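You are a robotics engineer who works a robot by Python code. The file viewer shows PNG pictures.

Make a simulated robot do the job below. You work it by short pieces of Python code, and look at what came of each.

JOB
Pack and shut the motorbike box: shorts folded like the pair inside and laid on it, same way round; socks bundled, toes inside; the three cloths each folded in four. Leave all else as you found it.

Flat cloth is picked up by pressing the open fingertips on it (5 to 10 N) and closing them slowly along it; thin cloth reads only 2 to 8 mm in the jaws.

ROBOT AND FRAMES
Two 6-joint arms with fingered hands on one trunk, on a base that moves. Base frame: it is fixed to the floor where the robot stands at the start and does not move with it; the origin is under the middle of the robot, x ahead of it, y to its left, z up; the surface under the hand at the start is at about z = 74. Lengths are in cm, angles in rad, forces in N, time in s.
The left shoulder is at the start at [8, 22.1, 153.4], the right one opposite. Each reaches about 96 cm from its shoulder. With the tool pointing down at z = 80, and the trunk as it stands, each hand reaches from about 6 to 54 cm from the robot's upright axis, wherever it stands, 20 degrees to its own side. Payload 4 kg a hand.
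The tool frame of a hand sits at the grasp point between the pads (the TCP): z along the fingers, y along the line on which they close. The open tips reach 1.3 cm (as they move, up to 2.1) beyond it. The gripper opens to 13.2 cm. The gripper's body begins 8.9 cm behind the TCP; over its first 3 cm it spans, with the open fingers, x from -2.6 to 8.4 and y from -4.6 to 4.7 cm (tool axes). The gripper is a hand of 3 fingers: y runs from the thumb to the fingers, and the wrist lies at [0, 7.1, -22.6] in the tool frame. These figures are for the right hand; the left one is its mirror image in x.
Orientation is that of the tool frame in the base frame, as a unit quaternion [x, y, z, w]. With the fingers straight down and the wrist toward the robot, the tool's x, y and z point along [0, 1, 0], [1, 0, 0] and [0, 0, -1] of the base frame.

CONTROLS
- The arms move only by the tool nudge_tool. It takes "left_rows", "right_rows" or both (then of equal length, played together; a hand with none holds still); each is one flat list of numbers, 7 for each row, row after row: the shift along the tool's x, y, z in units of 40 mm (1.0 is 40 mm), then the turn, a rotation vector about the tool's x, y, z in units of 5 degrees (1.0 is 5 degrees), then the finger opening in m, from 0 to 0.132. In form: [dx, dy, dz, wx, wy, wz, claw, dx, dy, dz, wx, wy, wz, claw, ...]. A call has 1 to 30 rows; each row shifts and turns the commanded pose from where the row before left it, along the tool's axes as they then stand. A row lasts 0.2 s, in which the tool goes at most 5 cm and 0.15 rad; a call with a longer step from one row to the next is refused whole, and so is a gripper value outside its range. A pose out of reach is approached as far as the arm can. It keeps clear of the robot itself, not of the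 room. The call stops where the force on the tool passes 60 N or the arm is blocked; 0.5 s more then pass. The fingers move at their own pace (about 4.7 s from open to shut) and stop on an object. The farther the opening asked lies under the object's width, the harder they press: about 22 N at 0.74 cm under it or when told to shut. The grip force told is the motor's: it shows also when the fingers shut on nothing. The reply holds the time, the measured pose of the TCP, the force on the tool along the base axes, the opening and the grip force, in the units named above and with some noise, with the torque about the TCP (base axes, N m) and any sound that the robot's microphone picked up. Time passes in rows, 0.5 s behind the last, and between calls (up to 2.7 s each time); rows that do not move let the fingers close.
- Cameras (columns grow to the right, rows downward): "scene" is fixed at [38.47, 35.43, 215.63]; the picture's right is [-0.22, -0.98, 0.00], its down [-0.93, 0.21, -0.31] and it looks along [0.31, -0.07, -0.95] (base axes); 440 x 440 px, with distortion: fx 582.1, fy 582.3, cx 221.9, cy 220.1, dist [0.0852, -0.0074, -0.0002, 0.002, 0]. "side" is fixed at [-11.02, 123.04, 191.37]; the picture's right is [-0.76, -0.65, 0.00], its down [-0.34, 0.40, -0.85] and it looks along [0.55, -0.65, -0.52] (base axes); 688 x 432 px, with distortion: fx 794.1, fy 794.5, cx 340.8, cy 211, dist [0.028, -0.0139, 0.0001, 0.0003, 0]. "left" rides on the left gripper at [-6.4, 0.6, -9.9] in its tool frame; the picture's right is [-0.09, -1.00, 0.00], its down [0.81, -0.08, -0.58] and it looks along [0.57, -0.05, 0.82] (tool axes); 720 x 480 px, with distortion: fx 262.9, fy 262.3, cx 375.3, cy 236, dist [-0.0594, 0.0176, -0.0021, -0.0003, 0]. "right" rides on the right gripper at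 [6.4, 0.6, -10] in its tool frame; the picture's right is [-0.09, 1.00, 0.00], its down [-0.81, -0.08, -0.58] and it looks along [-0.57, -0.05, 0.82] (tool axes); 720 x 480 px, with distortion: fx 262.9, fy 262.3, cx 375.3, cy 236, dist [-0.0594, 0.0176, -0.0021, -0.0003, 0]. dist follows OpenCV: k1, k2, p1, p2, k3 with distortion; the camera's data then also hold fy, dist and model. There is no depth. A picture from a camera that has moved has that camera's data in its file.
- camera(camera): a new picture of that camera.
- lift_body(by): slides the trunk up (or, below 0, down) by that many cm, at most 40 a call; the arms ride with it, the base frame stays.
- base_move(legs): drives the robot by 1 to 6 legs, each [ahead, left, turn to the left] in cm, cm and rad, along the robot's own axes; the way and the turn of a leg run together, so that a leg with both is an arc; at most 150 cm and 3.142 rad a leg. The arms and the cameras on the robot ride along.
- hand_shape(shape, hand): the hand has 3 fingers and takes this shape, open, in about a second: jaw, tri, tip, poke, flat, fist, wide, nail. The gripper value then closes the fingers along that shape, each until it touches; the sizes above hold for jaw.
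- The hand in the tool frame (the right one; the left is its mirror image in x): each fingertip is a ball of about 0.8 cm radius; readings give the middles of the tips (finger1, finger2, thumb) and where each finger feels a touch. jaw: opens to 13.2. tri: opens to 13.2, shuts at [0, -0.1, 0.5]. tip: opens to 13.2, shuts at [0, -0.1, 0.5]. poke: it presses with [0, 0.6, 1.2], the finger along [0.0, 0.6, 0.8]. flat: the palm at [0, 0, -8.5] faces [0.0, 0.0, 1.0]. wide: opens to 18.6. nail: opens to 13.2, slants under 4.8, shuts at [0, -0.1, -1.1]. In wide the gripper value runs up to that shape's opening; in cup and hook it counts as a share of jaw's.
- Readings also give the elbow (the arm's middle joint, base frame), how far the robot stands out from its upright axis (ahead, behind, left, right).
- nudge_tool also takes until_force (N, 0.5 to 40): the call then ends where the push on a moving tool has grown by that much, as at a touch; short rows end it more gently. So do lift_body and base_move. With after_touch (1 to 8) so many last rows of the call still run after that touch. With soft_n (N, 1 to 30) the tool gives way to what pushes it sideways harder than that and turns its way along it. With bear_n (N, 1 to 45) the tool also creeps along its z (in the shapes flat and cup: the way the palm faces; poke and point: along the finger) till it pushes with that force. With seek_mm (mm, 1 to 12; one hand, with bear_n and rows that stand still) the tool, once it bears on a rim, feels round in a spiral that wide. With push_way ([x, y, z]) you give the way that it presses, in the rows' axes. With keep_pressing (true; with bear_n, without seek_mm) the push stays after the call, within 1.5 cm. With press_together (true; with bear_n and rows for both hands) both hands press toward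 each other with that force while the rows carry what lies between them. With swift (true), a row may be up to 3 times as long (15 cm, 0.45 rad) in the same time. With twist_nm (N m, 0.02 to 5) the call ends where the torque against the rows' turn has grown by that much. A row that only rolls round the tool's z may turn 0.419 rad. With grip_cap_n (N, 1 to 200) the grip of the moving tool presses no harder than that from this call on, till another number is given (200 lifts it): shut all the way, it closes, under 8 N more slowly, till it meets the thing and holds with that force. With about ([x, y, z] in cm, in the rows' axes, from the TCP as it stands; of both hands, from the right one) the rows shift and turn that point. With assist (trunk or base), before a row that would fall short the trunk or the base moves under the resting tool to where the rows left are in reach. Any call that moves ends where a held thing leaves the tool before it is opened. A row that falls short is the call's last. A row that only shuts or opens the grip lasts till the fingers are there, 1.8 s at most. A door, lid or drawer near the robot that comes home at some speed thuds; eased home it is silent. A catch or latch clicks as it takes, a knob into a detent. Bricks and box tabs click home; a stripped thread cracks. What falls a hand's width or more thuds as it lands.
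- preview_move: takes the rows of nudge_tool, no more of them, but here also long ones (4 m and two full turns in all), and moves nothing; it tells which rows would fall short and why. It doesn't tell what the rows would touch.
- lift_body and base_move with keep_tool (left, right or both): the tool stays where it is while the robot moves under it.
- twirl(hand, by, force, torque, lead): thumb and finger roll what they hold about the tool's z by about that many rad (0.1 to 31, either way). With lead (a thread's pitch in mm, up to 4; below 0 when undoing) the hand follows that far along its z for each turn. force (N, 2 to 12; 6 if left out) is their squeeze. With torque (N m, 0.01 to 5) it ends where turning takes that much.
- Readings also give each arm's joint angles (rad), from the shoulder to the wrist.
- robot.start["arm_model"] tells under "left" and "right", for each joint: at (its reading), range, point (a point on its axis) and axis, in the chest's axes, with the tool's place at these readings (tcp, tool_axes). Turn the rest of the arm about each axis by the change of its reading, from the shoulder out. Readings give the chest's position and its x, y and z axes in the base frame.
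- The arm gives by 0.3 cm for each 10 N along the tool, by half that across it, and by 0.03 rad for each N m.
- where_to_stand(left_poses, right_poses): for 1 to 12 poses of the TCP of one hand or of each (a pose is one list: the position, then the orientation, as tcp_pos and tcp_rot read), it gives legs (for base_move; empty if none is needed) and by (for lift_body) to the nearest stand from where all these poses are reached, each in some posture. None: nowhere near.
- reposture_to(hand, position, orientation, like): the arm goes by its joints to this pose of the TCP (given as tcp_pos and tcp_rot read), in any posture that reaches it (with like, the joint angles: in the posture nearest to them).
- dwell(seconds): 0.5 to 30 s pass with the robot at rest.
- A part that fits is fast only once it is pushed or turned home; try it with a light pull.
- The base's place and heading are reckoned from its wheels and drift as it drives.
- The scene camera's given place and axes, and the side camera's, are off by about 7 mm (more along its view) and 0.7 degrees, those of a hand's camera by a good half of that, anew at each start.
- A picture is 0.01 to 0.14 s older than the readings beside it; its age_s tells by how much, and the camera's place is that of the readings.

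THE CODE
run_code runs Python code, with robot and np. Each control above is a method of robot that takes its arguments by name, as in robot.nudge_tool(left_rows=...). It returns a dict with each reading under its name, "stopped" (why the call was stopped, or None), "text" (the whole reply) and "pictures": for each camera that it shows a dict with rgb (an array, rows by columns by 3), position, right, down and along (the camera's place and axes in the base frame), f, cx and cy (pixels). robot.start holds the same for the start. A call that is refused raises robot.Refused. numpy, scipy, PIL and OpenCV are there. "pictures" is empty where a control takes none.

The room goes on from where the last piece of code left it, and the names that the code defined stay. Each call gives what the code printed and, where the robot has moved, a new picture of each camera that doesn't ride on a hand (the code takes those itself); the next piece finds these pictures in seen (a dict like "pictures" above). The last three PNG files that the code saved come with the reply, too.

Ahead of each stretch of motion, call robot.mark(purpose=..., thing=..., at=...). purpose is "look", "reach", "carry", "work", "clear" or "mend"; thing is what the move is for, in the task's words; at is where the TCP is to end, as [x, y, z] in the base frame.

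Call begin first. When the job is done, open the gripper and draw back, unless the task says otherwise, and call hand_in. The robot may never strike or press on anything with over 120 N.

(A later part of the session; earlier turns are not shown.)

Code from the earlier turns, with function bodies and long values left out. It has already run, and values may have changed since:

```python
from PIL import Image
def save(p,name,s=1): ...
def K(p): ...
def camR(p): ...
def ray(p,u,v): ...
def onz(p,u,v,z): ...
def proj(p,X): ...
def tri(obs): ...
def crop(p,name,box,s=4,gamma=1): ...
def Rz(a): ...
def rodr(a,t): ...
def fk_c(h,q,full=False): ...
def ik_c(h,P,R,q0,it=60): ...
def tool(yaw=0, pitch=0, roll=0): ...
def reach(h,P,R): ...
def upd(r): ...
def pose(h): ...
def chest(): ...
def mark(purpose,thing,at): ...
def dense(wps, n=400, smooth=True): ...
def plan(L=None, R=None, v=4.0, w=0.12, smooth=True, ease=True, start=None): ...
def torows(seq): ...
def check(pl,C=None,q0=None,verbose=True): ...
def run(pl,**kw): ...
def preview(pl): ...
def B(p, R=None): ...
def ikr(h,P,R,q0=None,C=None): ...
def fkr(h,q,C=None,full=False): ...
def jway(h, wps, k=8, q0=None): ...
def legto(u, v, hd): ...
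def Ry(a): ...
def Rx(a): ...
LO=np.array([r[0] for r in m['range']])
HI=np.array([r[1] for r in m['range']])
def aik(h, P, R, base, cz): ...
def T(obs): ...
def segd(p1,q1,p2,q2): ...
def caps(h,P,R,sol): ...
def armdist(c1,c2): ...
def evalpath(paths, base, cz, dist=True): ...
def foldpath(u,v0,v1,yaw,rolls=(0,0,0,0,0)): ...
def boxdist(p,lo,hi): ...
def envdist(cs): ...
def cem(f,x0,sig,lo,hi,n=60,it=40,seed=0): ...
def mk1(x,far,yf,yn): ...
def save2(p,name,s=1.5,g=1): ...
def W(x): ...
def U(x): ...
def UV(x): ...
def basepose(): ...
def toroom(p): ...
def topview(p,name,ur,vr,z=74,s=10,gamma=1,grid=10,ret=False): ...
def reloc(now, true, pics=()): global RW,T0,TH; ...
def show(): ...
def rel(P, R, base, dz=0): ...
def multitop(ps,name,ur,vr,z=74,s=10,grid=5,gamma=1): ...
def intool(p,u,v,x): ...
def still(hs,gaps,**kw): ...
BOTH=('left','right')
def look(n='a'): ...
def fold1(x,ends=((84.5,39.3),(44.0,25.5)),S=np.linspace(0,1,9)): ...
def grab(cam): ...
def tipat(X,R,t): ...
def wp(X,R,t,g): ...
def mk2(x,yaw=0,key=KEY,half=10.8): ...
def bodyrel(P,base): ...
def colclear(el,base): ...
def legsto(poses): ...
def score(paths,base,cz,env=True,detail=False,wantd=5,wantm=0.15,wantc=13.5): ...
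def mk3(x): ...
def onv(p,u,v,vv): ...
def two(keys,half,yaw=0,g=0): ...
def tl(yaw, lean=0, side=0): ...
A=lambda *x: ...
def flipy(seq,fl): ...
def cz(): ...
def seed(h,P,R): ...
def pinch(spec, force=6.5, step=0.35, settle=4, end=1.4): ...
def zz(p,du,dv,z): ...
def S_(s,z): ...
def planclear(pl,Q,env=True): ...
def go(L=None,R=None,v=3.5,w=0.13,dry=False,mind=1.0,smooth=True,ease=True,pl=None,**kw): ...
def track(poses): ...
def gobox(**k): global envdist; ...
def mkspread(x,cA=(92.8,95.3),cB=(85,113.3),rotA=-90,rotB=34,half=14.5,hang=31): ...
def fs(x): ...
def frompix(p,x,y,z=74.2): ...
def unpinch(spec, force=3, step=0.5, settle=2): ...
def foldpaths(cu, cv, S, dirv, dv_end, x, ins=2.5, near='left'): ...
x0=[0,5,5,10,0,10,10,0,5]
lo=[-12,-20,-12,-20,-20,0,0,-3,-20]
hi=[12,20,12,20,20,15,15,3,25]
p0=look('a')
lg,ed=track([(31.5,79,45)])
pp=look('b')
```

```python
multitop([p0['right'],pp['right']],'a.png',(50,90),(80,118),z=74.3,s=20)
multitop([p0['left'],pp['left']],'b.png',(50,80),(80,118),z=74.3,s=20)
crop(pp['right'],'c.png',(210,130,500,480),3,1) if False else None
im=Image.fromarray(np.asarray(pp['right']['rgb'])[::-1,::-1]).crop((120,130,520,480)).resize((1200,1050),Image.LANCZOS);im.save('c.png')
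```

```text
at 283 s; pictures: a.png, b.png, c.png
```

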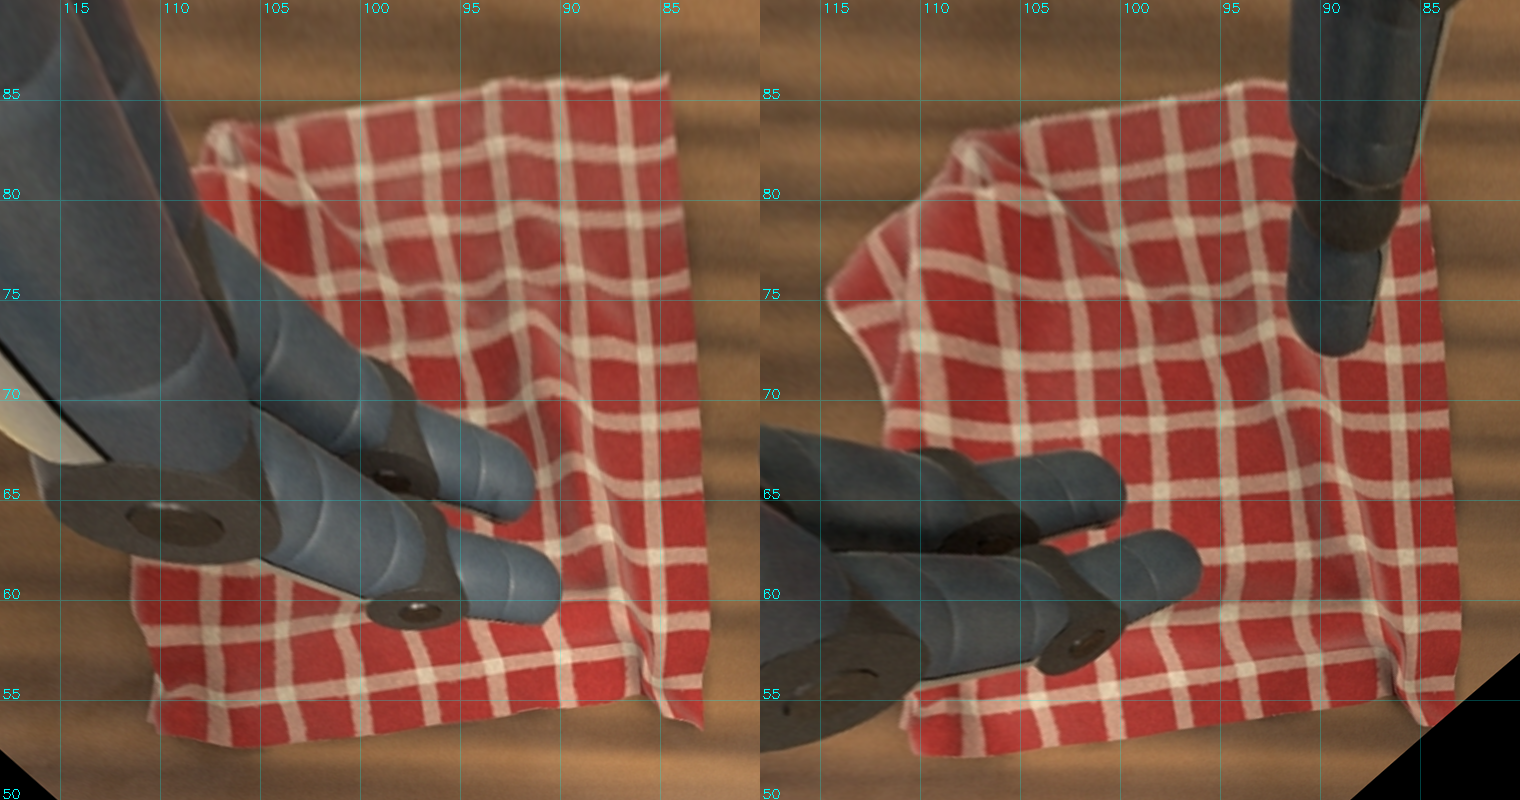

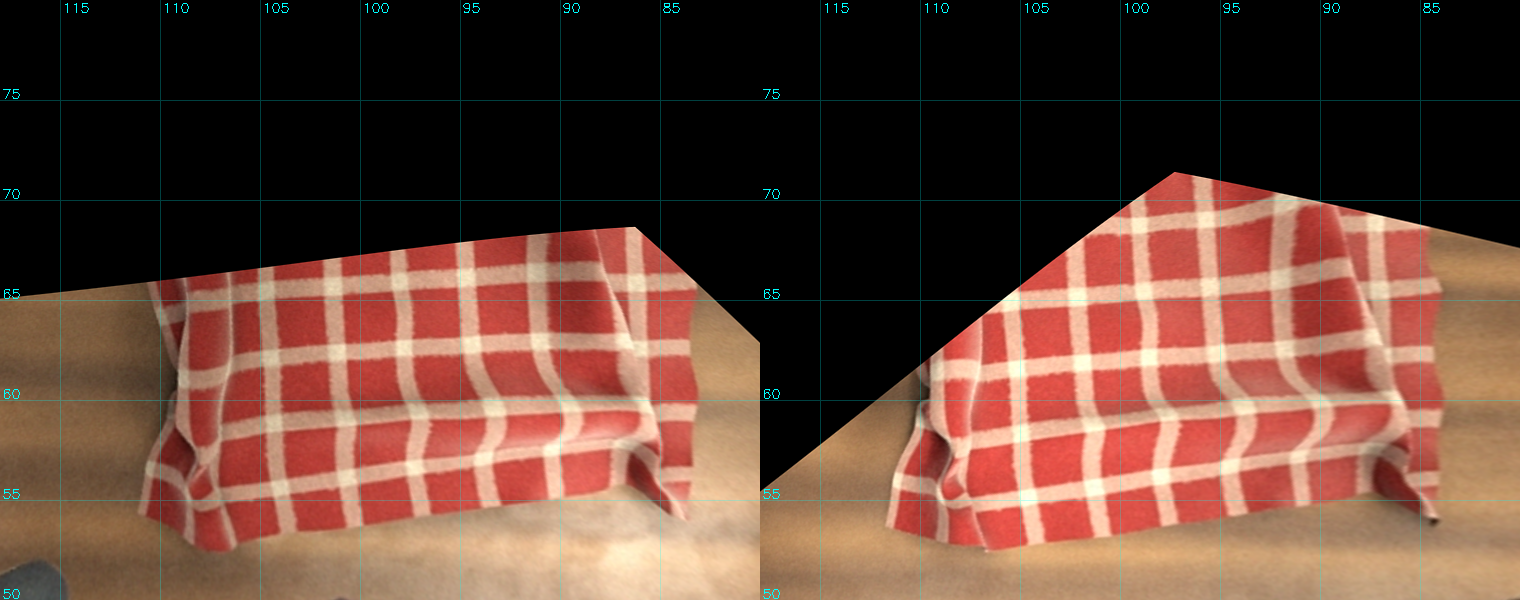

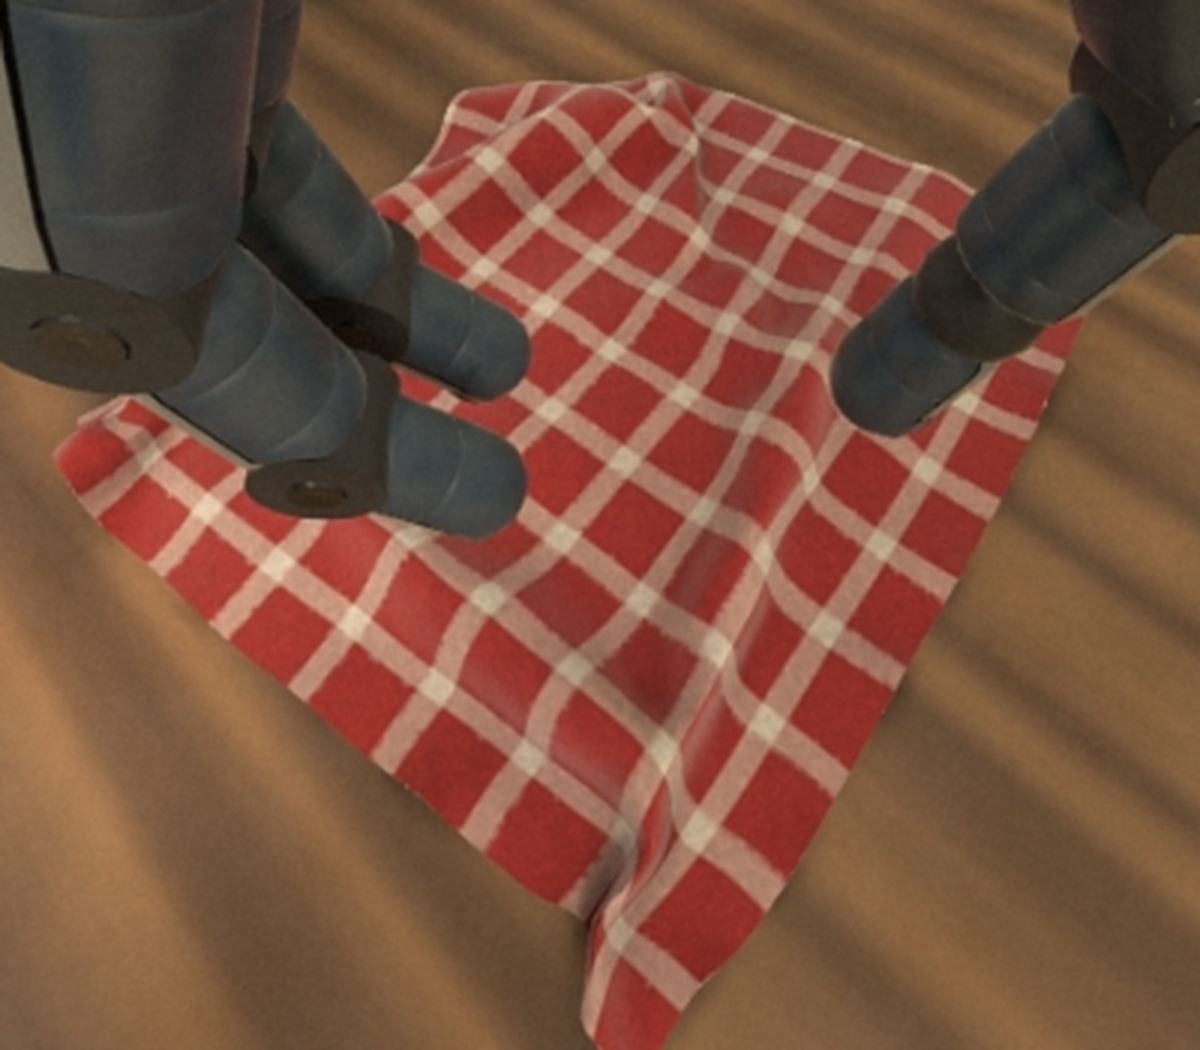

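```python
for dv in(-4,-8,-12):
    def PP(x):
        P=foldpaths(69.2,99.8,33,-1,dv,x)
        for h in BOTH:
            for i in(3,4): P[h][i]=(P[h][i][0],tool(90,x[0] if h=='left' else x[2],28))
        return P
    f=lambda x:score(PP(x),basepose(),cz(),env=False,wantm=0.2,wantc=12.5,wantd=4)+0.003*np.abs(x).sum()
    c,x=cem(f,[1,3,8,18,19,14,2,0,18],[3]*9,lo,hi,n=50,it=20)
    d=score(PP(x),basepose(),cz(),env=False,detail=True)
    print(dv,'best',round(c,2),x.round(1),np.round([d[1],d[2],d[5]],2))
    for h in BOTH: print(h,np.round(d[4][h],2)[:,[0,1,3,4,5,6]].tolist())
nL=A(56.3,97.95,76.6);nR=A(82.0,101.6,76.6)
ok=go(L=[(A(54,102,84),tool(105),4.4),(nL+[0,0,2.5],tool(98),4.4)],R=[(A(76,98,86),tool(110,6),4.4),(nR+[0,0,2.5],tool(98,6),4.4)],dry=True)
```

```text
-4 best 1.25 [ 5.6  0.9 12.  15.  19.6 10.5  3.7  0.4 13.9] [ 0.15  4.04 18.1 ]
left [[-0.6, -0.06, 1.24, 0.74, -1.28, 1.17], [-0.85, -0.11, 1.83, 0.35, -1.65, 1.74], [-0.43, -0.08, 1.8, 0.35, -1.79, 1.35], [-1.07, -0.02, 1.25, 0.19, -1.09, 1.8], [-1.07, -0.08, 1.48, 0.18, -1.26, 1.84], [-0.46, 0.27, 0.82, 0.65, -0.51, 2.48], [-0.43, -0.03, 1.69, 0.47, -0.81, 2.79]]
right [[-0.2, 0.49, 0.45, -0.55, -1.46, -0.37], [-0.1, 0.04, 1.64, -0.41, -1.8, -0.69], [-0.3, 0.37, 1.2, -0.37, -1.77, -0.47], [0.07, 0.03, 1.18, -0.29, -1.23, -0.71], [0.07, -0.03, 1.42, -0.27, -1.4, -0.76], [-0.43, -0.13, 1.32, -0.77, -0.96, -1.6], [-0.6, -0.28, 1.93, -0.91, -1.38, -1.75]]
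-8 best 1.31 [11.9  1.  12.  15.4 19.4 13.1  3.  -0.3 22.6] [ 0.15  4.07 17.89]
left [[-0.6, -0.12, 1.29, 0.78, -1.2, 1.07], [-0.85, -0.11, 1.83, 0.36, -1.65, 1.74], [-0.54, -0.11, 1.82, 0.36, -1.75, 1.45], [-1.21, -0.03, 1.25, 0.14, -0.98, 1.89], [-1.21, -0.09, 1.48, 0.12, -1.15, 1.91], [-0.52, 0.26, 0.83, 0.64, -0.51, 2.57], [-0.51, -0.12, 1.72, 0.53, -0.59, 2.79]]
right [[-0.2, 0.49, 0.45, -0.55, -1.46, -0.37], [-0.11, 0.04, 1.64, -0.42, -1.8, -0.69], [-0.26, 0.27, 1.35, -0.39, -1.8, -0.52], [0.16, -0.03, 1.25, -0.29, -1.21, -0.8], [0.16, -0.09, 1.48, -0.28, -1.38, -0.85], [-0.36, -0.21, 1.4, -0.75, -0.93, -1.66], [-0.69, -0.39, 1.96, -1.08, -1.39, -1.61]]
-12 best 4.92 [12.   3.9 12.  18.3 19.3 15.   0.   0.7 25. ] [ 0.06  1.93 16.43]
left [[-0.6, -0.12, 1.29, 0.78, -1.2, 1.07], [-0.85, -0.14, 1.86, 0.35, -1.6, 1.71], [-0.65, -0.15, 1.86, 0.37, -1.67, 1.52], [-1.31, 0.02, 1.19, 0.11, -0.96, 2.0], [-1.31, -0.04, 1.43, 0.1, -1.14, 2.02], [-0.6, 0.23, 0.86, 0.63, -0.47, 2.65], [-0.61, -0.16, 1.73, 0.44, -0.48, 2.94]]
right [[-0.2, 0.49, 0.45, -0.55, -1.46, -0.37], [-0.13, 0.02, 1.65, -0.45, -1.78, -0.64], [-0.23, 0.16, 1.48, -0.43, -1.8, -0.54], [0.27, -0.09, 1.3, -0.29, -1.18, -0.91], [0.27, -0.14, 1.53, -0.27, -1.35, -0.96], [-0.32, -0.27, 1.45, -0.78, -0.93, -1.7], [-0.7, -0.47, 1.99, -1.14, -1.4, -1.6]]
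9 rows {'left': (array([-0.66, -0.05,  0.  ,  1.34,  0.73, -1.31,  1.45]), 0.09), 'right': (array([-0.23,  0.43,  0.  ,  0.68, -0.54, -1.61, -0.62]), 0.25)}
(box, column, lowest) {'left': (77.5, 14.9, 79.1), 'right': (48.0, 17.9, 79.1)} arm-arm start 11.4 min after 5.9
at 283 s; pictures: none, as the robot has not moved
```

```python
mark('reach','red cloth: middle line',nL)
ok=go(L=[(A(54,102,84),tool(105),4.4),(nL+[0,0,2.0],tool(98),4.4)],R=[(A(76,98,86),tool(110,6),4.4),(nR+[0,0,2.0],tool(98,8),4.4)])
show();pp=look('a')
multitop([pp['left']],'b.png',(48,66),(88,108),z=74.3,s=30);multitop([pp['right']],'c.png',(72,90),(92,112),z=74.3,s=30)
```

```text
9 rows {'left': (array([-0.66, -0.04,  0.  ,  1.32,  0.73, -1.29,  1.44]), 0.1), 'right': (array([-0.25,  0.43,  0.  ,  0.66, -0.56, -1.59, -0.57]), 0.26)}
(box, column, lowest) {'left': (77.5, 14.9, 78.6), 'right': (48.0, 17.9, 78.6)} arm-arm start 11.4 min after 5.7
t 285.5 stopped None base [29.63 81.43 40.73] chest z 152.53
  left [56.33 97.95 78.59] y [-0.14  0.99 -0.  ] z [-0. -0. -1.] gap 4.46 grip 0.0 F [-2.89 -0.2   2.3 ] q [-0.66 -0.04  0.    1.31  0.73 -1.28  1.44] tips [[-1.21, 3.07, 0.5], [1.15, 2.9, 0.47], [-0.05, -3.07, 0.4]]
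  right [ 81.99 101.63  78.55] y [-0.14  0.99 -0.02] z [ 0.14  0.   -0.99] gap 4.37 grip 0.0 F [-0.48  0.52  0.7 ] q [-0.24  0.42  0.    0.67 -0.55 -1.59 -0.58] tips [[1.2, 3.02, 0.6], [-1.16, 3.0, 0.44], [0.05, -3.1, 0.42]]
  > stops so far: 1
at 285 s; pictures: scene, side, a.png, b.png, c.png
```

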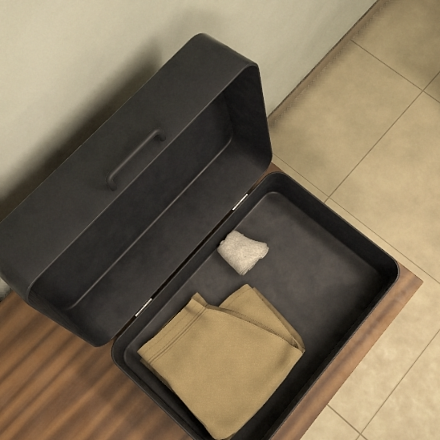

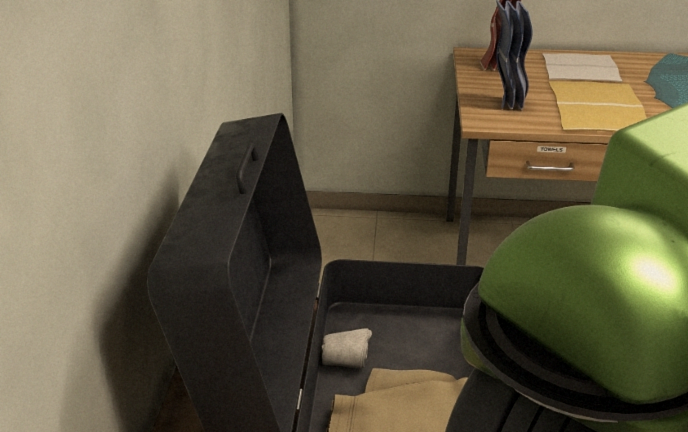

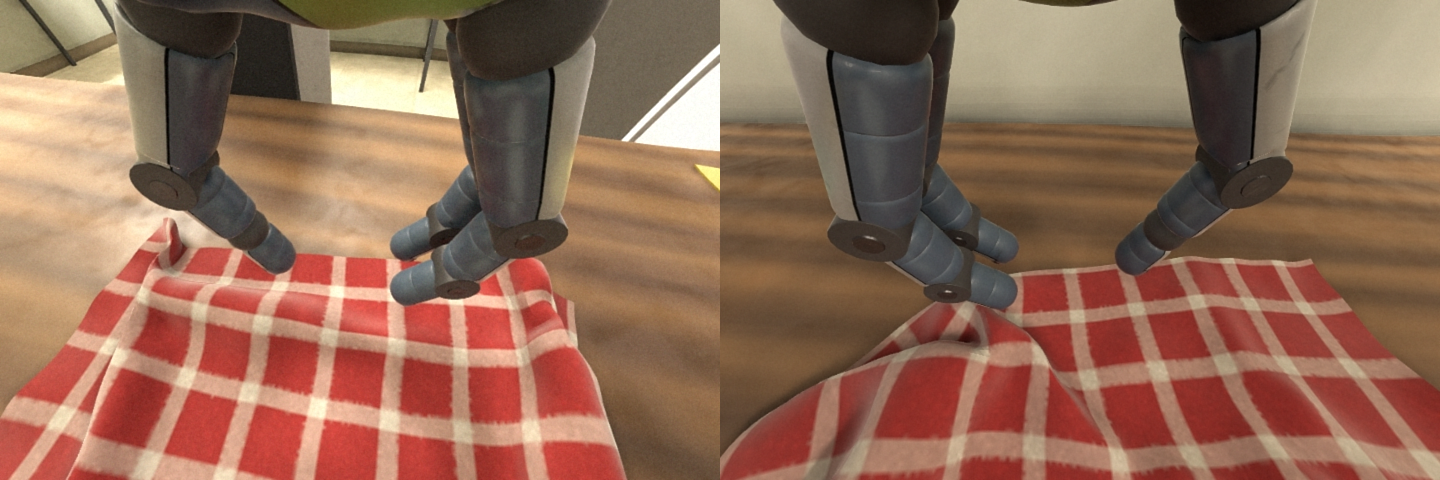

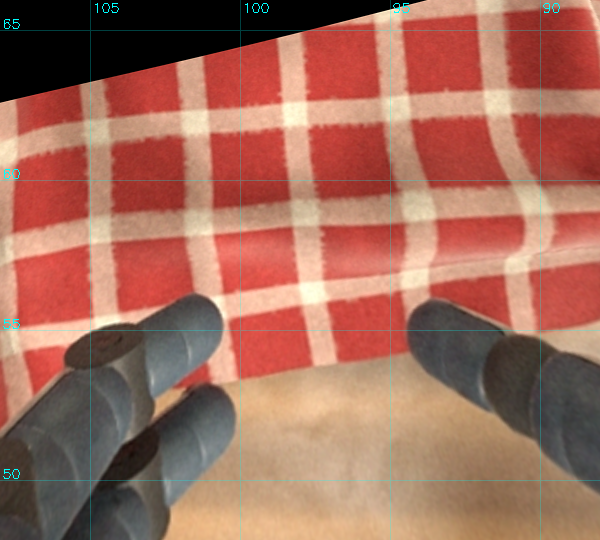

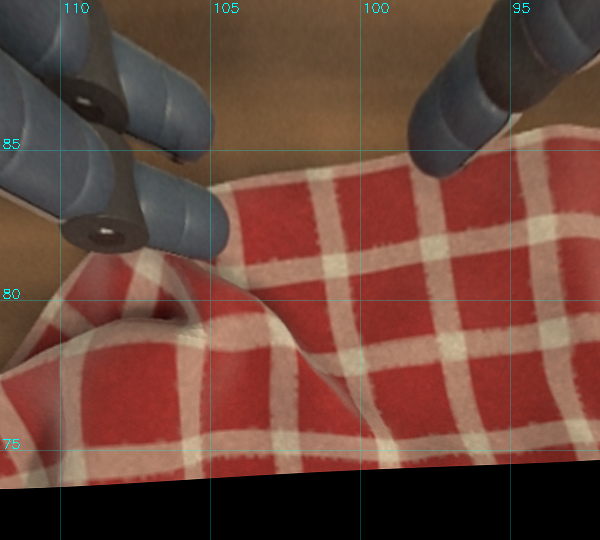

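```python
ok=go(L=[(A(56.1,98.1,75.65),tool(98),4.2)],R=[(A(82.5,101.4,75.65),tool(98,5),4.2)],v=1.2)
show()
if ok:
    mark('work','red cloth: pinch the middle line',(56.1,98.1,75.4))
    r=pinch({'left':(4.2,0),'right':(4.2,0)},force=6.5,step=0.35,end=1.3)
    show()
pp=look('a')
```

```text
4 rows {'left': (array([-0.65, -0.01,  0.  ,  1.19,  0.75, -1.22,  1.37]), 0.04), 'right': (array([-0.22,  0.67,  0.  ,  0.12, -0.55, -1.33, -0.47]), 0.27)}
(box, column, lowest) {'left': (77.5, 21.3, 75.6), 'right': (65.6, 36.8, 75.6)} arm-arm start 6.4 min after 6.8
NOT RUN, short: [('right', 4, 0.6, 0.01)]
t 285.5 stopped None base [29.63 81.43 40.73] chest z 152.53
  left [56.33 97.95 78.59] y [-0.14  0.99 -0.  ] z [-0. -0. -1.] gap 4.46 grip 0.0 F [-2.89 -0.2   2.3 ] q [-0.66 -0.04  0.    1.31  0.73 -1.28  1.44] tips [[-1.21, 3.07, 0.5], [1.15, 2.9, 0.47], [-0.05, -3.07, 0.4]]
  right [ 81.99 101.63  78.55] y [-0.14  0.99 -0.02] z [ 0.14  0.   -0.99] gap 4.37 grip 0.0 F [-0.48  0.52  0.7 ] q [-0.24  0.42  0.    0.67 -0.55 -1.59 -0.58] tips [[1.2, 3.02, 0.6], [-1.16, 3.0, 0.44], [0.05, -3.1, 0.42]]
  > stops so far: 1
at 285 s; pictures: a.png
```

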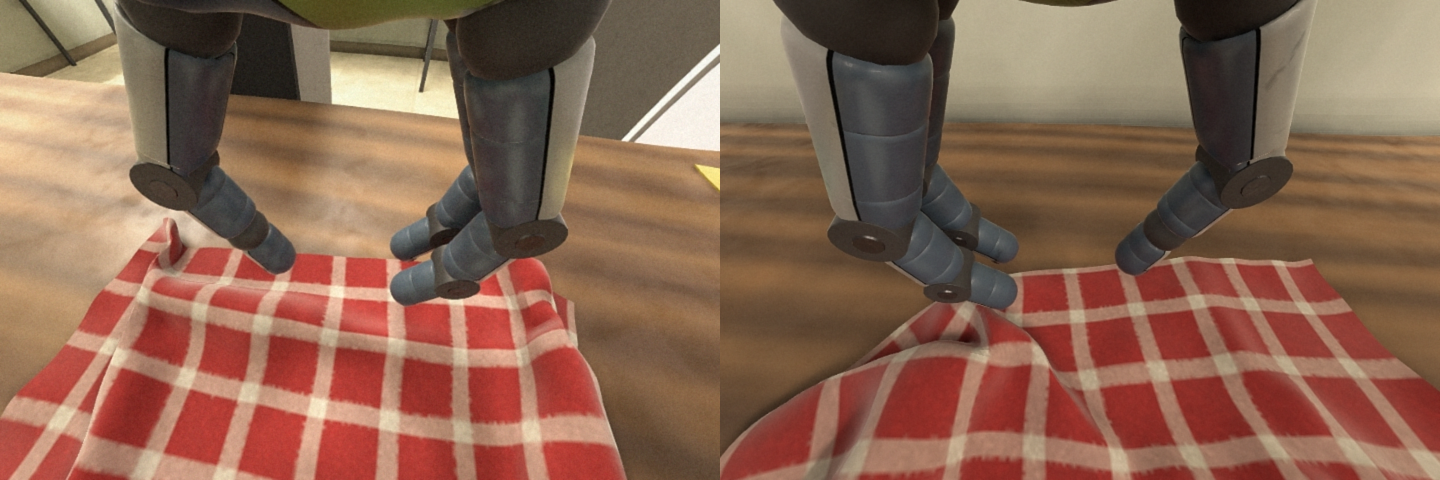

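```python
upd(robot.lift_body(by=-2.4))
ok=go(L=[(A(56.1,98.1,75.65),tool(98),4.2)],R=[(A(82.5,101.4,75.65),tool(98,6),4.2)],v=1.2)
show()
if ok:
    mark('work','red cloth: pinch the middle line',(56.1,98.1,75.4))
    r=pinch({'left':(4.2,0),'right':(4.2,0)},force=6.5,step=0.35,end=1.3)
    show()
pp=look('a')
```

```text
1 rows {'left': (array([-0.65, -0.05,  0.  ,  1.31,  0.73, -1.28,  1.43]), 0.02), 'right': (array([-0.22,  0.47,  0.  ,  0.59, -0.54, -1.56, -0.59]), 0.09)}
(box, column, lowest) {'left': (77.5, 21.3, 75.6), 'right': (65.6, 36.9, 75.6)} arm-arm start 6.4 min after 7.6
t 287.2 stopped None base [29.63 81.43 40.73] chest z 150.17
  left [56.04 98.12 75.63] y [-0.13  0.99  0.  ] z [ 0.  0. -1.] gap 4.25 grip 0.1 F [-2.81 -1.04  1.6 ] q [-0.66 -0.04  0.    1.3   0.73 -1.27  1.42] tips [[-1.25, 2.81, 0.54], [1.26, 2.92, 0.53], [0.03, -3.01, 0.41]]
  right [ 82.46 101.44  75.66] y [-0.14  0.99 -0.02] z [ 0.11 -0.   -0.99] gap 4.22 grip 0.2 F [-0.21  0.69  2.7 ] q [-0.22  0.48  0.    0.56 -0.54 -1.55 -0.58] tips [[1.2, 3.02, 0.6], [-1.25, 2.87, 0.56], [-0.05, -2.97, 0.44]]
  > right_touch: [[1.53, 2.96, 1.46], -, -]
  > stops so far: 1
t 293.0 stopped stopped in row 13 (right hand): the held thing left the tool; the commanded pose is now the measured one base [29.62 81.42 40.61] chest z 150.16
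  left [56.1  98.11 75.25] y [-0.13  0.99  0.  ] z [ 0.  0. -1.] gap 1.01 grip 12.8 F [-2.25 -0.21  5.9 ] q [-0.66 -0.04  0.    1.28  0.73 -1.26  1.41] tips [[-1.24, 0.76, 0.35], [1.15, 0.83, 0.27], [0.02, -0.59, -0.05]]
  right [ 82.59 101.56  75.34] y [-0.13  0.99 -0.01] z [ 0.1  0.  -1. ] gap 1.01 grip 17.3 F [0.4  0.32 1.1 ] q [-0.22  0.51  0.    0.5  -0.54 -1.52 -0.57] tips [[1.14, 0.76, 0.22], [-1.21, 0.54, 0.15], [-0.01, -0.33, -0.12]]
  > stops so far: 1
  > stopped in row 13 (right hand): the held thing left the tool; the commanded pose is now the measured one
at 293 s; pictures: scene, side, a.png
```

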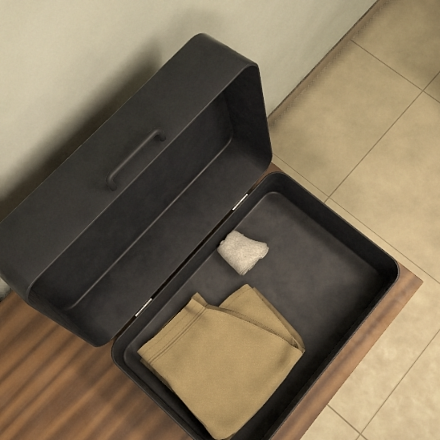

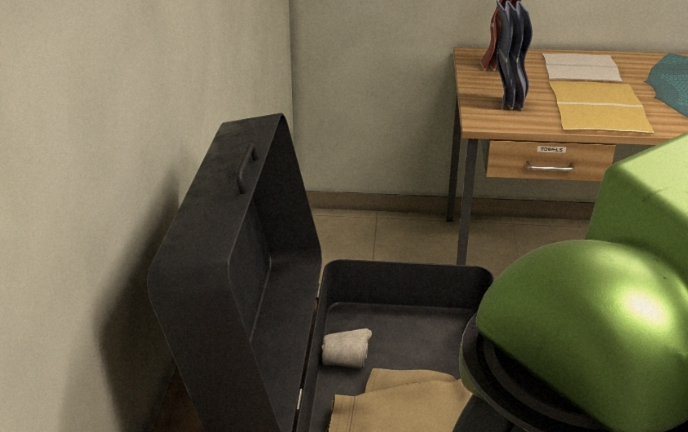

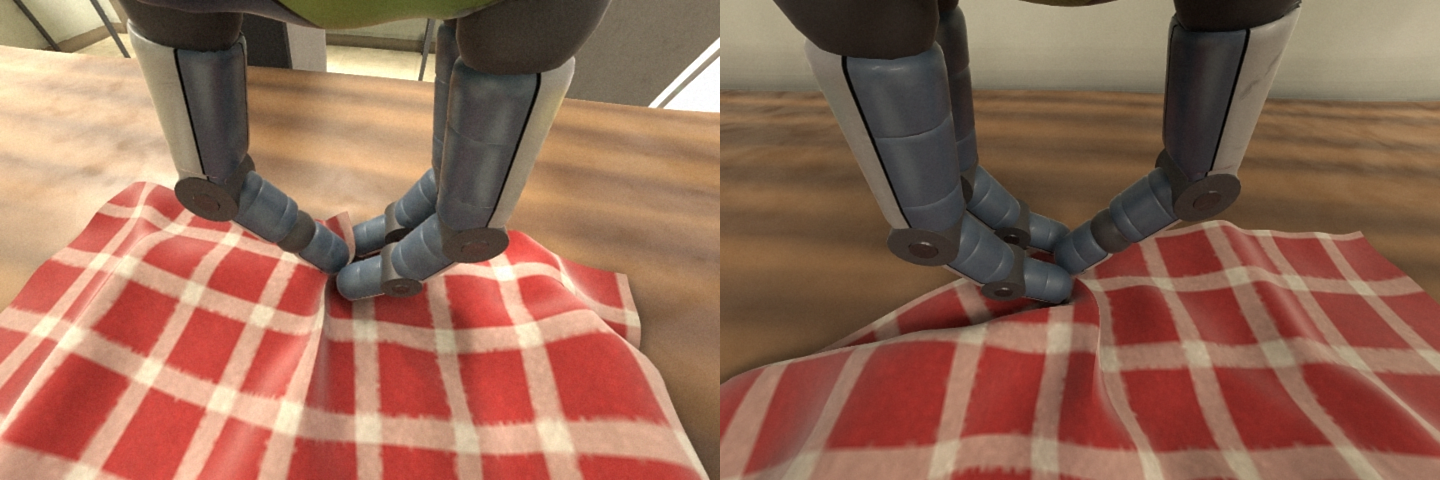

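```python
def zoom(pp,name='b',box=(230,170,470,370),k=3):
    ims=[np.asarray(Image.fromarray(np.asarray(pp[h]['rgb'])[::-1,::-1]).crop(box).resize(((box[2]-box[0])*k,(box[3]-box[1])*k),Image.LANCZOS)) for h in BOTH]
    a=np.hstack(ims).astype(float);Image.fromarray((255*(a/255)**0.8).astype(np.uint8)).save(name+'.png')
zoom(pp)
print(r['text'])
```

```text
clock: 293.0
left_tcp_pos: [-15.51, 113.45, 75.25]
left_tcp_rot: [-0.401, 0.916, 0.002, 0.001]
left_force: [-1.6, -1.6, 5.9]
left_moment: [0.32, -0.17, 0.06]
left_finger_gap: 1.01
left_grasp_force: 12.8
left_shape: jaw
left_fingertips: [[-1.24, 0.76, 0.35], [1.15, 0.83, 0.27], [0.02, -0.59, -0.05]]
left_joint angles: [-0.656, -0.038, 0.0, 1.279, 0.733, -1.264, 1.412]
left_elbow: [-43.7, 96.9, 112.6]
right_tcp_pos: [2.69, 133.01, 75.34]
right_tcp_rot: [-0.401, 0.915, 0.014, 0.048]
right_force: [0.1, 0.5, 1.1]
right_moment: [-0.05, 0.05, -0.01]
right_finger_gap: 1.01
right_grasp_force: 17.3
right_shape: jaw
right_fingertips: [[1.14, 0.76, 0.22], [-1.21, 0.54, 0.15], [-0.01, -0.33, -0.12]]
right_joint angles: [-0.22, 0.508, 0.0, 0.501, -0.539, -1.518, -0.567]
right_elbow: [-3.0, 109.3, 119.2]
left joints allow a turn about the tool's z of: [4.887, -1.222]
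right joints allow a turn about the tool's z of: [0.349, -2.094]
trunk travel left (down, up): [-75.4, 8.6]
robot x, y, heading: [-25.24, 83.7, 1.401]
stands out: [62.0, 29.0, 32.0, 31.0]
chest position: [-24.95, 83.92, 150.16]
chest axes: [[0.1695, 0.9855, -0.0019], [-0.9855, 0.1695, 0.0001], [0.0004, 0.0018, 1.0]]
stops so far: 1
stopped in row 13 (right hand): the held thing left the tool; the commanded pose is now the measured one
at 293 s; pictures: b.png
```

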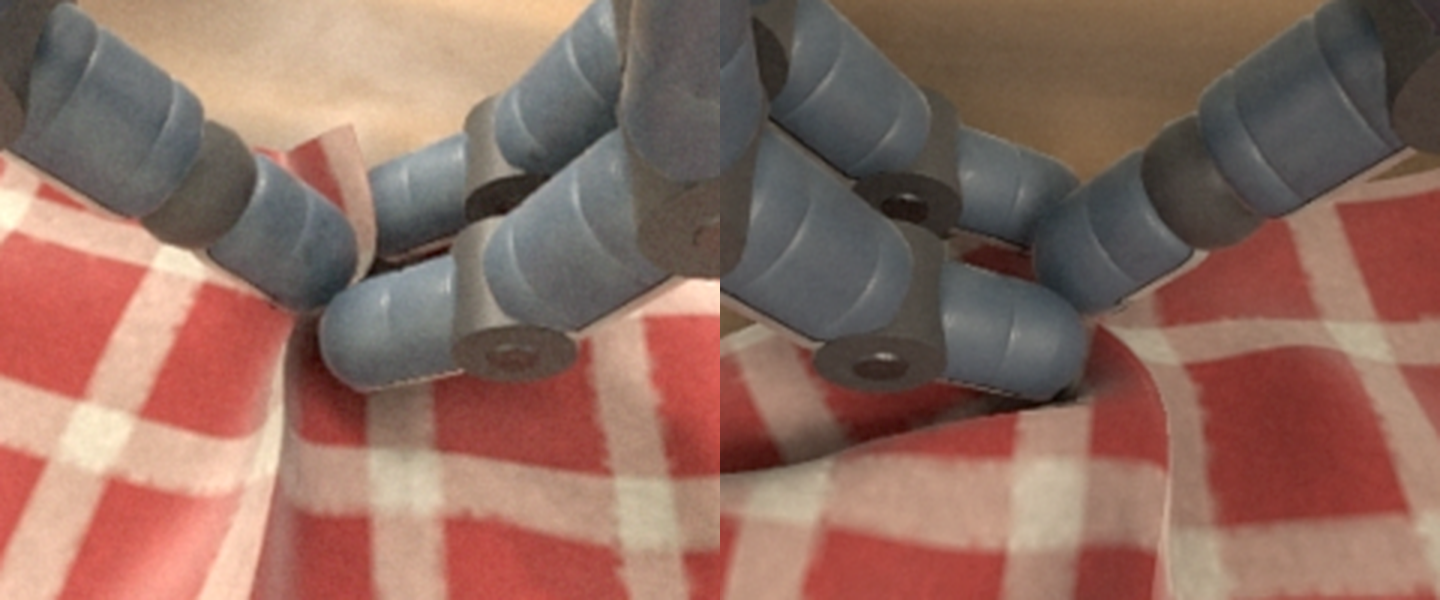

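```python
mark('mend','red cloth: pinch again',(56.1,98.1,76.8))
ok=go(L=[(A(56.1,98.1,76.2),tool(98),1.3),(A(56.1,98.1,76.8),tool(98),5.6)],R=[(A(82.5,101.5,76.3),tool(98,6),1.3),(A(82.3,101.5,76.9),tool(98,5),5.6)],v=1.0,ease=False)
still(BOTH,[5.6])
show();pp=look('a')
multitop([pp['left']],'b.png',(48,66),(88,108),z=74.3,s=30);multitop([pp['right']],'c.png',(72,90),(92,112),z=74.3,s=30)
```

```text
2 rows {'left': (array([-0.65, -0.06,  0.  ,  1.35,  0.73, -1.31,  1.45]), 0.03), 'right': (array([-0.22,  0.43,  0.  ,  0.69, -0.53, -1.62, -0.64]), 0.11)}
(box, column, lowest) {'left': (77.6, 21.1, 75.2), 'right': (65.5, 37.4, 75.3)} arm-arm start 7.8 min after 7.6
t 294.6 stopped None base [29.63 81.43 40.73] chest z 150.16
  left [56.09 98.1  76.68] y [-0.14  0.99  0.  ] z [ 0.  0. -1.] gap 5.57 grip 0.0 F [-2.29 -0.57  1.5 ] q [-0.66 -0.06  0.    1.34  0.72 -1.29  1.45] tips [[-1.16, 3.58, 0.43], [1.17, 3.61, 0.6], [-0.05, -3.71, 0.44]]
  right [ 82.28 101.43  76.91] y [-0.14  0.99 -0.01] z [ 0.09  0.   -1.  ] gap 5.54 grip 0.0 F [-0.23  0.19  0.6 ] q [-0.22  0.43  0.    0.69 -0.53 -1.61 -0.64] tips [[1.17, 3.63, 0.57], [-1.28, 3.61, 0.57], [0.03, -3.77, 0.3]]
  > stops so far: 1
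at 295 s; pictures: scene, side, a.png, b.png, c.png
```

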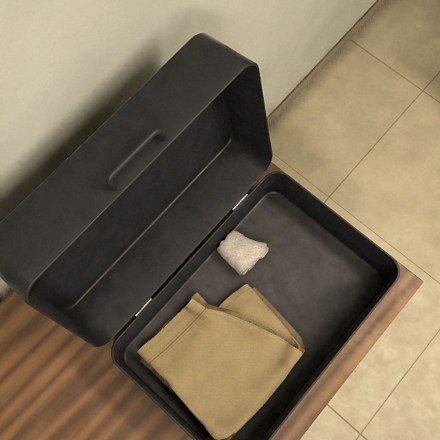

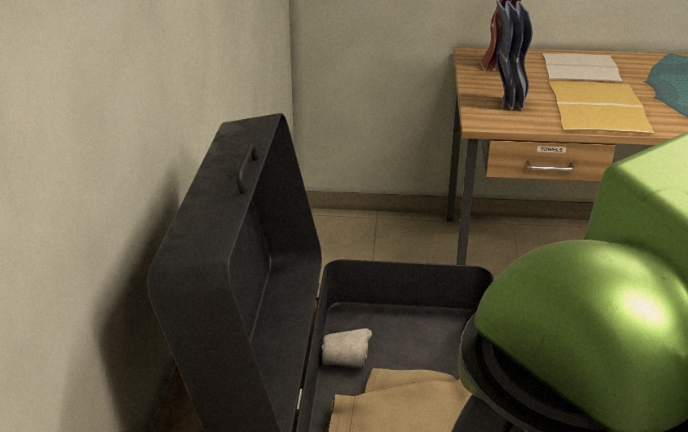

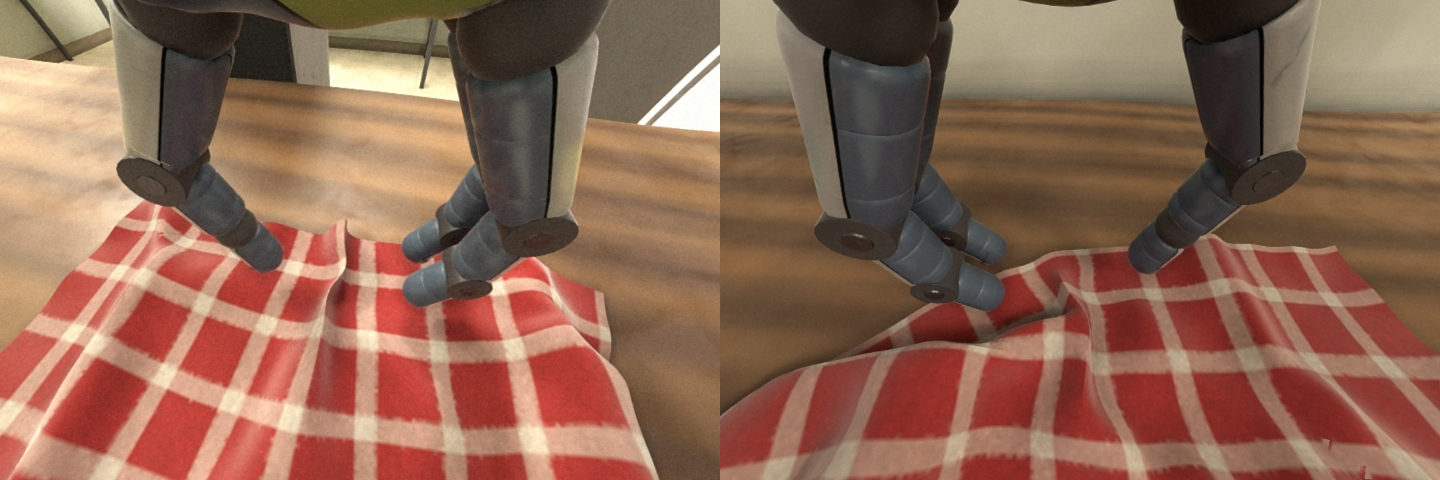

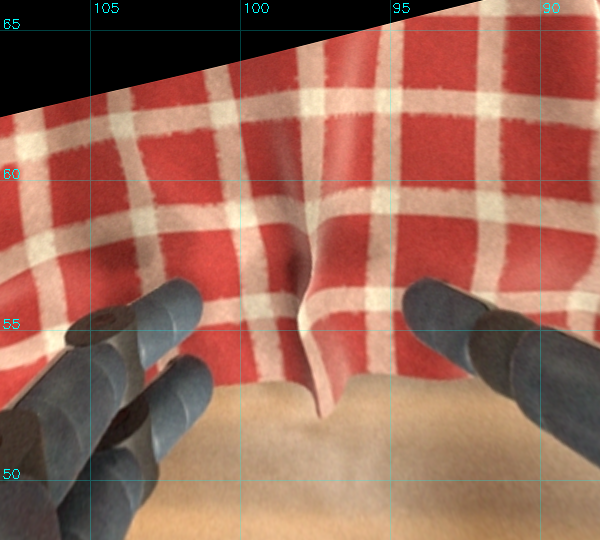

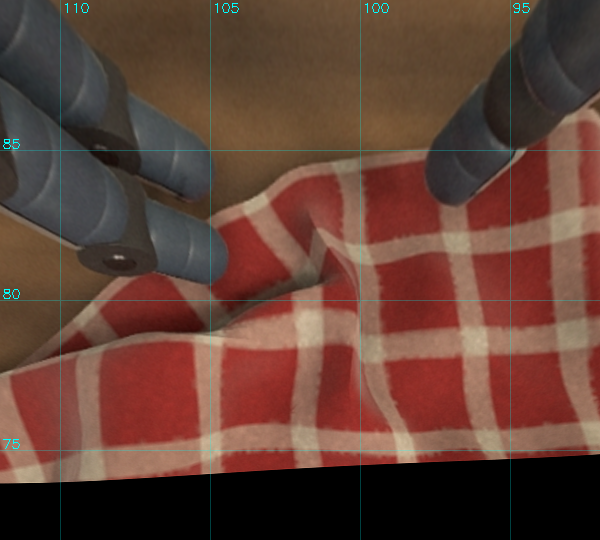

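```python
ok=go(L=[(A(56.0,98.0,75.55),tool(94),5.6)],R=[(A(82.2,100.2,75.65),tool(100,4),5.6)],v=1.0)
show()
if ok:
    r=pinch({'left':(5.6,0),'right':(5.6,0)},force=5.0,step=0.35,end=1.5,settle=3)
    show()
pp=look('a');zoom(pp)
```

```text
2 rows {'left': (array([-0.65, -0.03,  0.  ,  1.29,  0.73, -1.32,  1.38]), 0.04), 'right': (array([-0.2 ,  0.42,  0.  ,  0.67, -0.54, -1.58, -0.67]), 0.02)}
(box, column, lowest) {'left': (77.5, 21.1, 75.6), 'right': (65.0, 37.1, 75.6)} arm-arm start 7.5 min after 7.5
t 295.6 stopped None base [29.63 81.43 40.73] chest z 150.16
  left [55.97 97.99 75.63] y [-0.07  1.    0.  ] z [ 0.  0. -1.] gap 5.59 grip 0.0 F [-2.05 -0.9   2.3 ] q [-0.66 -0.03  0.    1.29  0.72 -1.31  1.38] tips [[-1.16, 3.58, 0.43], [1.17, 3.61, 0.6], [-0.05, -3.71, 0.44]]
  right [ 82.22 100.31  75.65] y [-0.17  0.99 -0.01] z [ 0.07  0.   -1.  ] gap 5.57 grip 0.1 F [0.04 0.36 1.1 ] q [-0.2   0.43  0.    0.66 -0.55 -1.57 -0.67] tips [[1.17, 3.63, 0.57], [-1.28, 3.61, 0.57], [0.03, -3.77, 0.3]]
  > right_touch: [[1.59, 3.69, 1.5], -, -]
  > stops so far: 1
t 297.6 stopped stopped in row 5 (left hand): the held thing left the tool; the commanded pose is now the measured one base [29.62 81.42 40.61] chest z 150.17
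  left [56.05 97.93 75.48] y [-0.07  1.    0.  ] z [ 0.  0. -1.] gap 4.85 grip 0.1 F [-2.85 -0.62  7.5 ] q [-0.66 -0.03  0.    1.27  0.73 -1.31  1.37] tips [[-1.22, 3.19, 0.47], [1.19, 3.21, 0.48], [0.0, -3.46, 0.37]]
  right [ 82.27 100.22  75.62] y [-0.17  0.99 -0.01] z [ 0.07  0.   -1.  ] gap 4.94 grip 0.0 F [ 0.18 -1.19  6.4 ] q [-0.2   0.43  0.    0.65 -0.55 -1.56 -0.67] tips [[1.18, 3.4, 0.48], [-1.25, 3.24, 0.52], [-0.02, -3.41, 0.37]]
  > right_touch: [[1.56, 3.43, 1.42], -, -]
  > stops so far: 1
  > stopped in row 5 (left hand): the held thing left the tool; the commanded pose is now the measured one
at 298 s; pictures: scene, side, a.png, b.png
```

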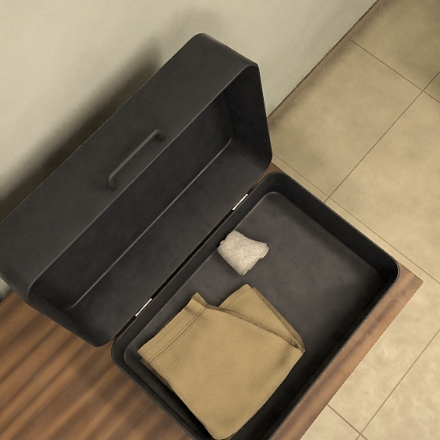

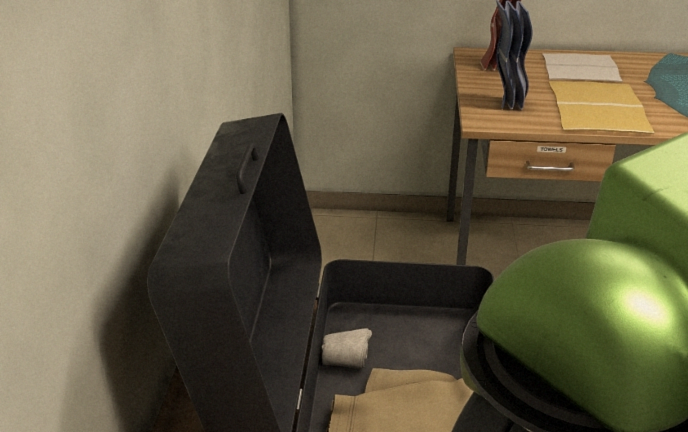

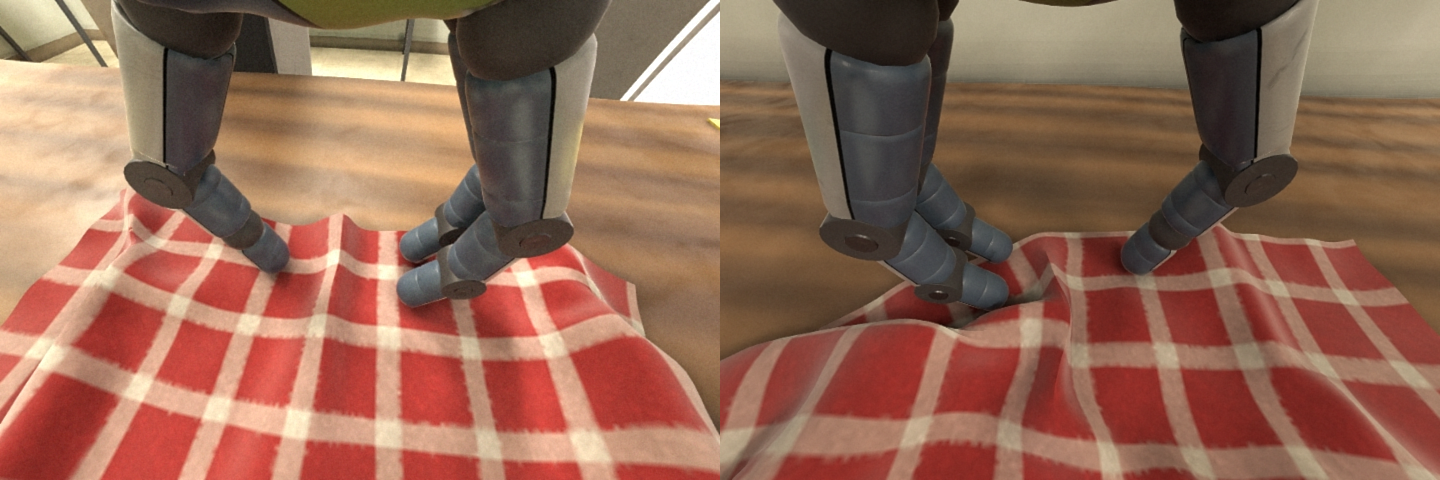

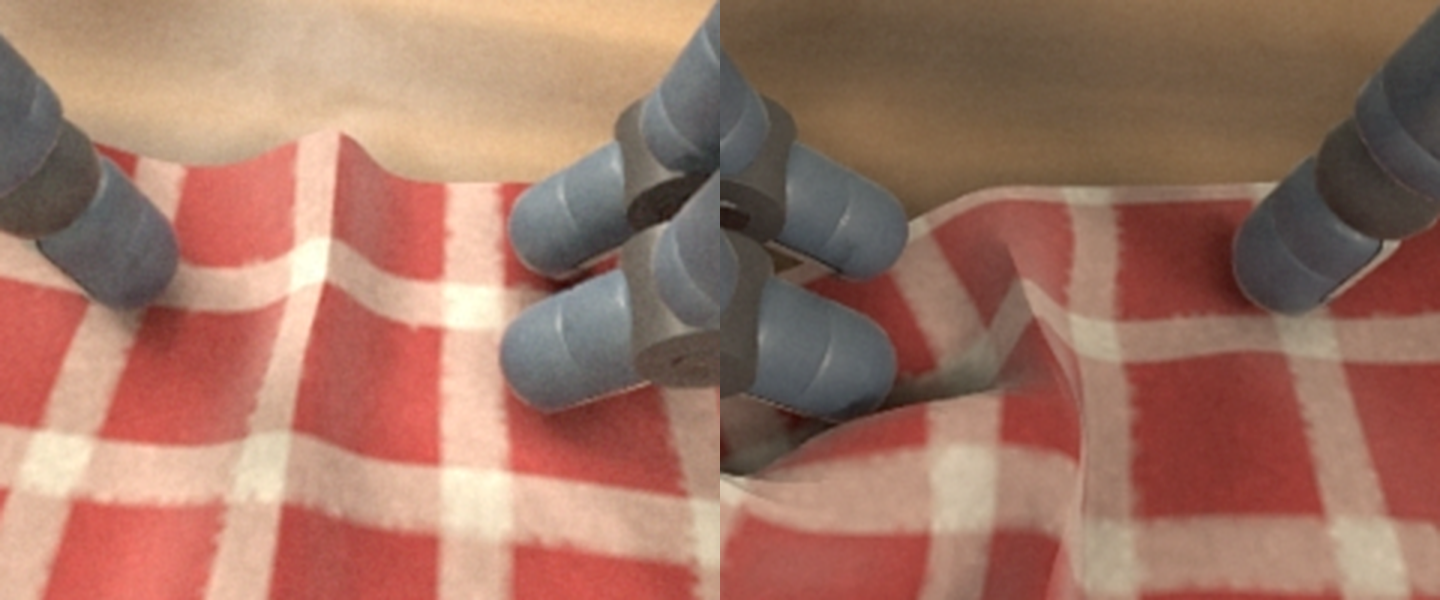

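```python
pinch.off=1.2
r=pinch({'left':(4.9,0),'right':(4.9,0)},force=5.0,step=0.35,end=1.5,settle=1)
del pinch.off
show()
pp=look('a');zoom(pp)
```

```text
t 353.5 stopped None base [29.62 81.42 40.73] chest z 150.16
  left [55.97 97.94 75.46] y [-0.07  1.    0.  ] z [-0.  0. -1.] gap 4.99 grip 0.1 F [-3.02 -1.13  6.  ] q [-0.66 -0.03  0.    1.28  0.72 -1.31  1.38] tips [[-1.25, 3.28, 0.44], [1.18, 3.27, 0.46], [-0.02, -3.3, 0.37]]
  right [ 82.27 100.3   75.55] y [-0.17  0.99 -0.01] z [ 0.07  0.   -1.  ] gap 0.0 grip 22.3 F [0.84 0.08 5.8 ] q [-0.2   0.43  0.    0.64 -0.55 -1.56 -0.66] tips [[1.27, 0.46, 0.53], [-1.31, 0.36, 0.59], [0.01, -0.49, 0.36]]
  > stops so far: 1
at 354 s; pictures: scene, side, a.png, b.png
```

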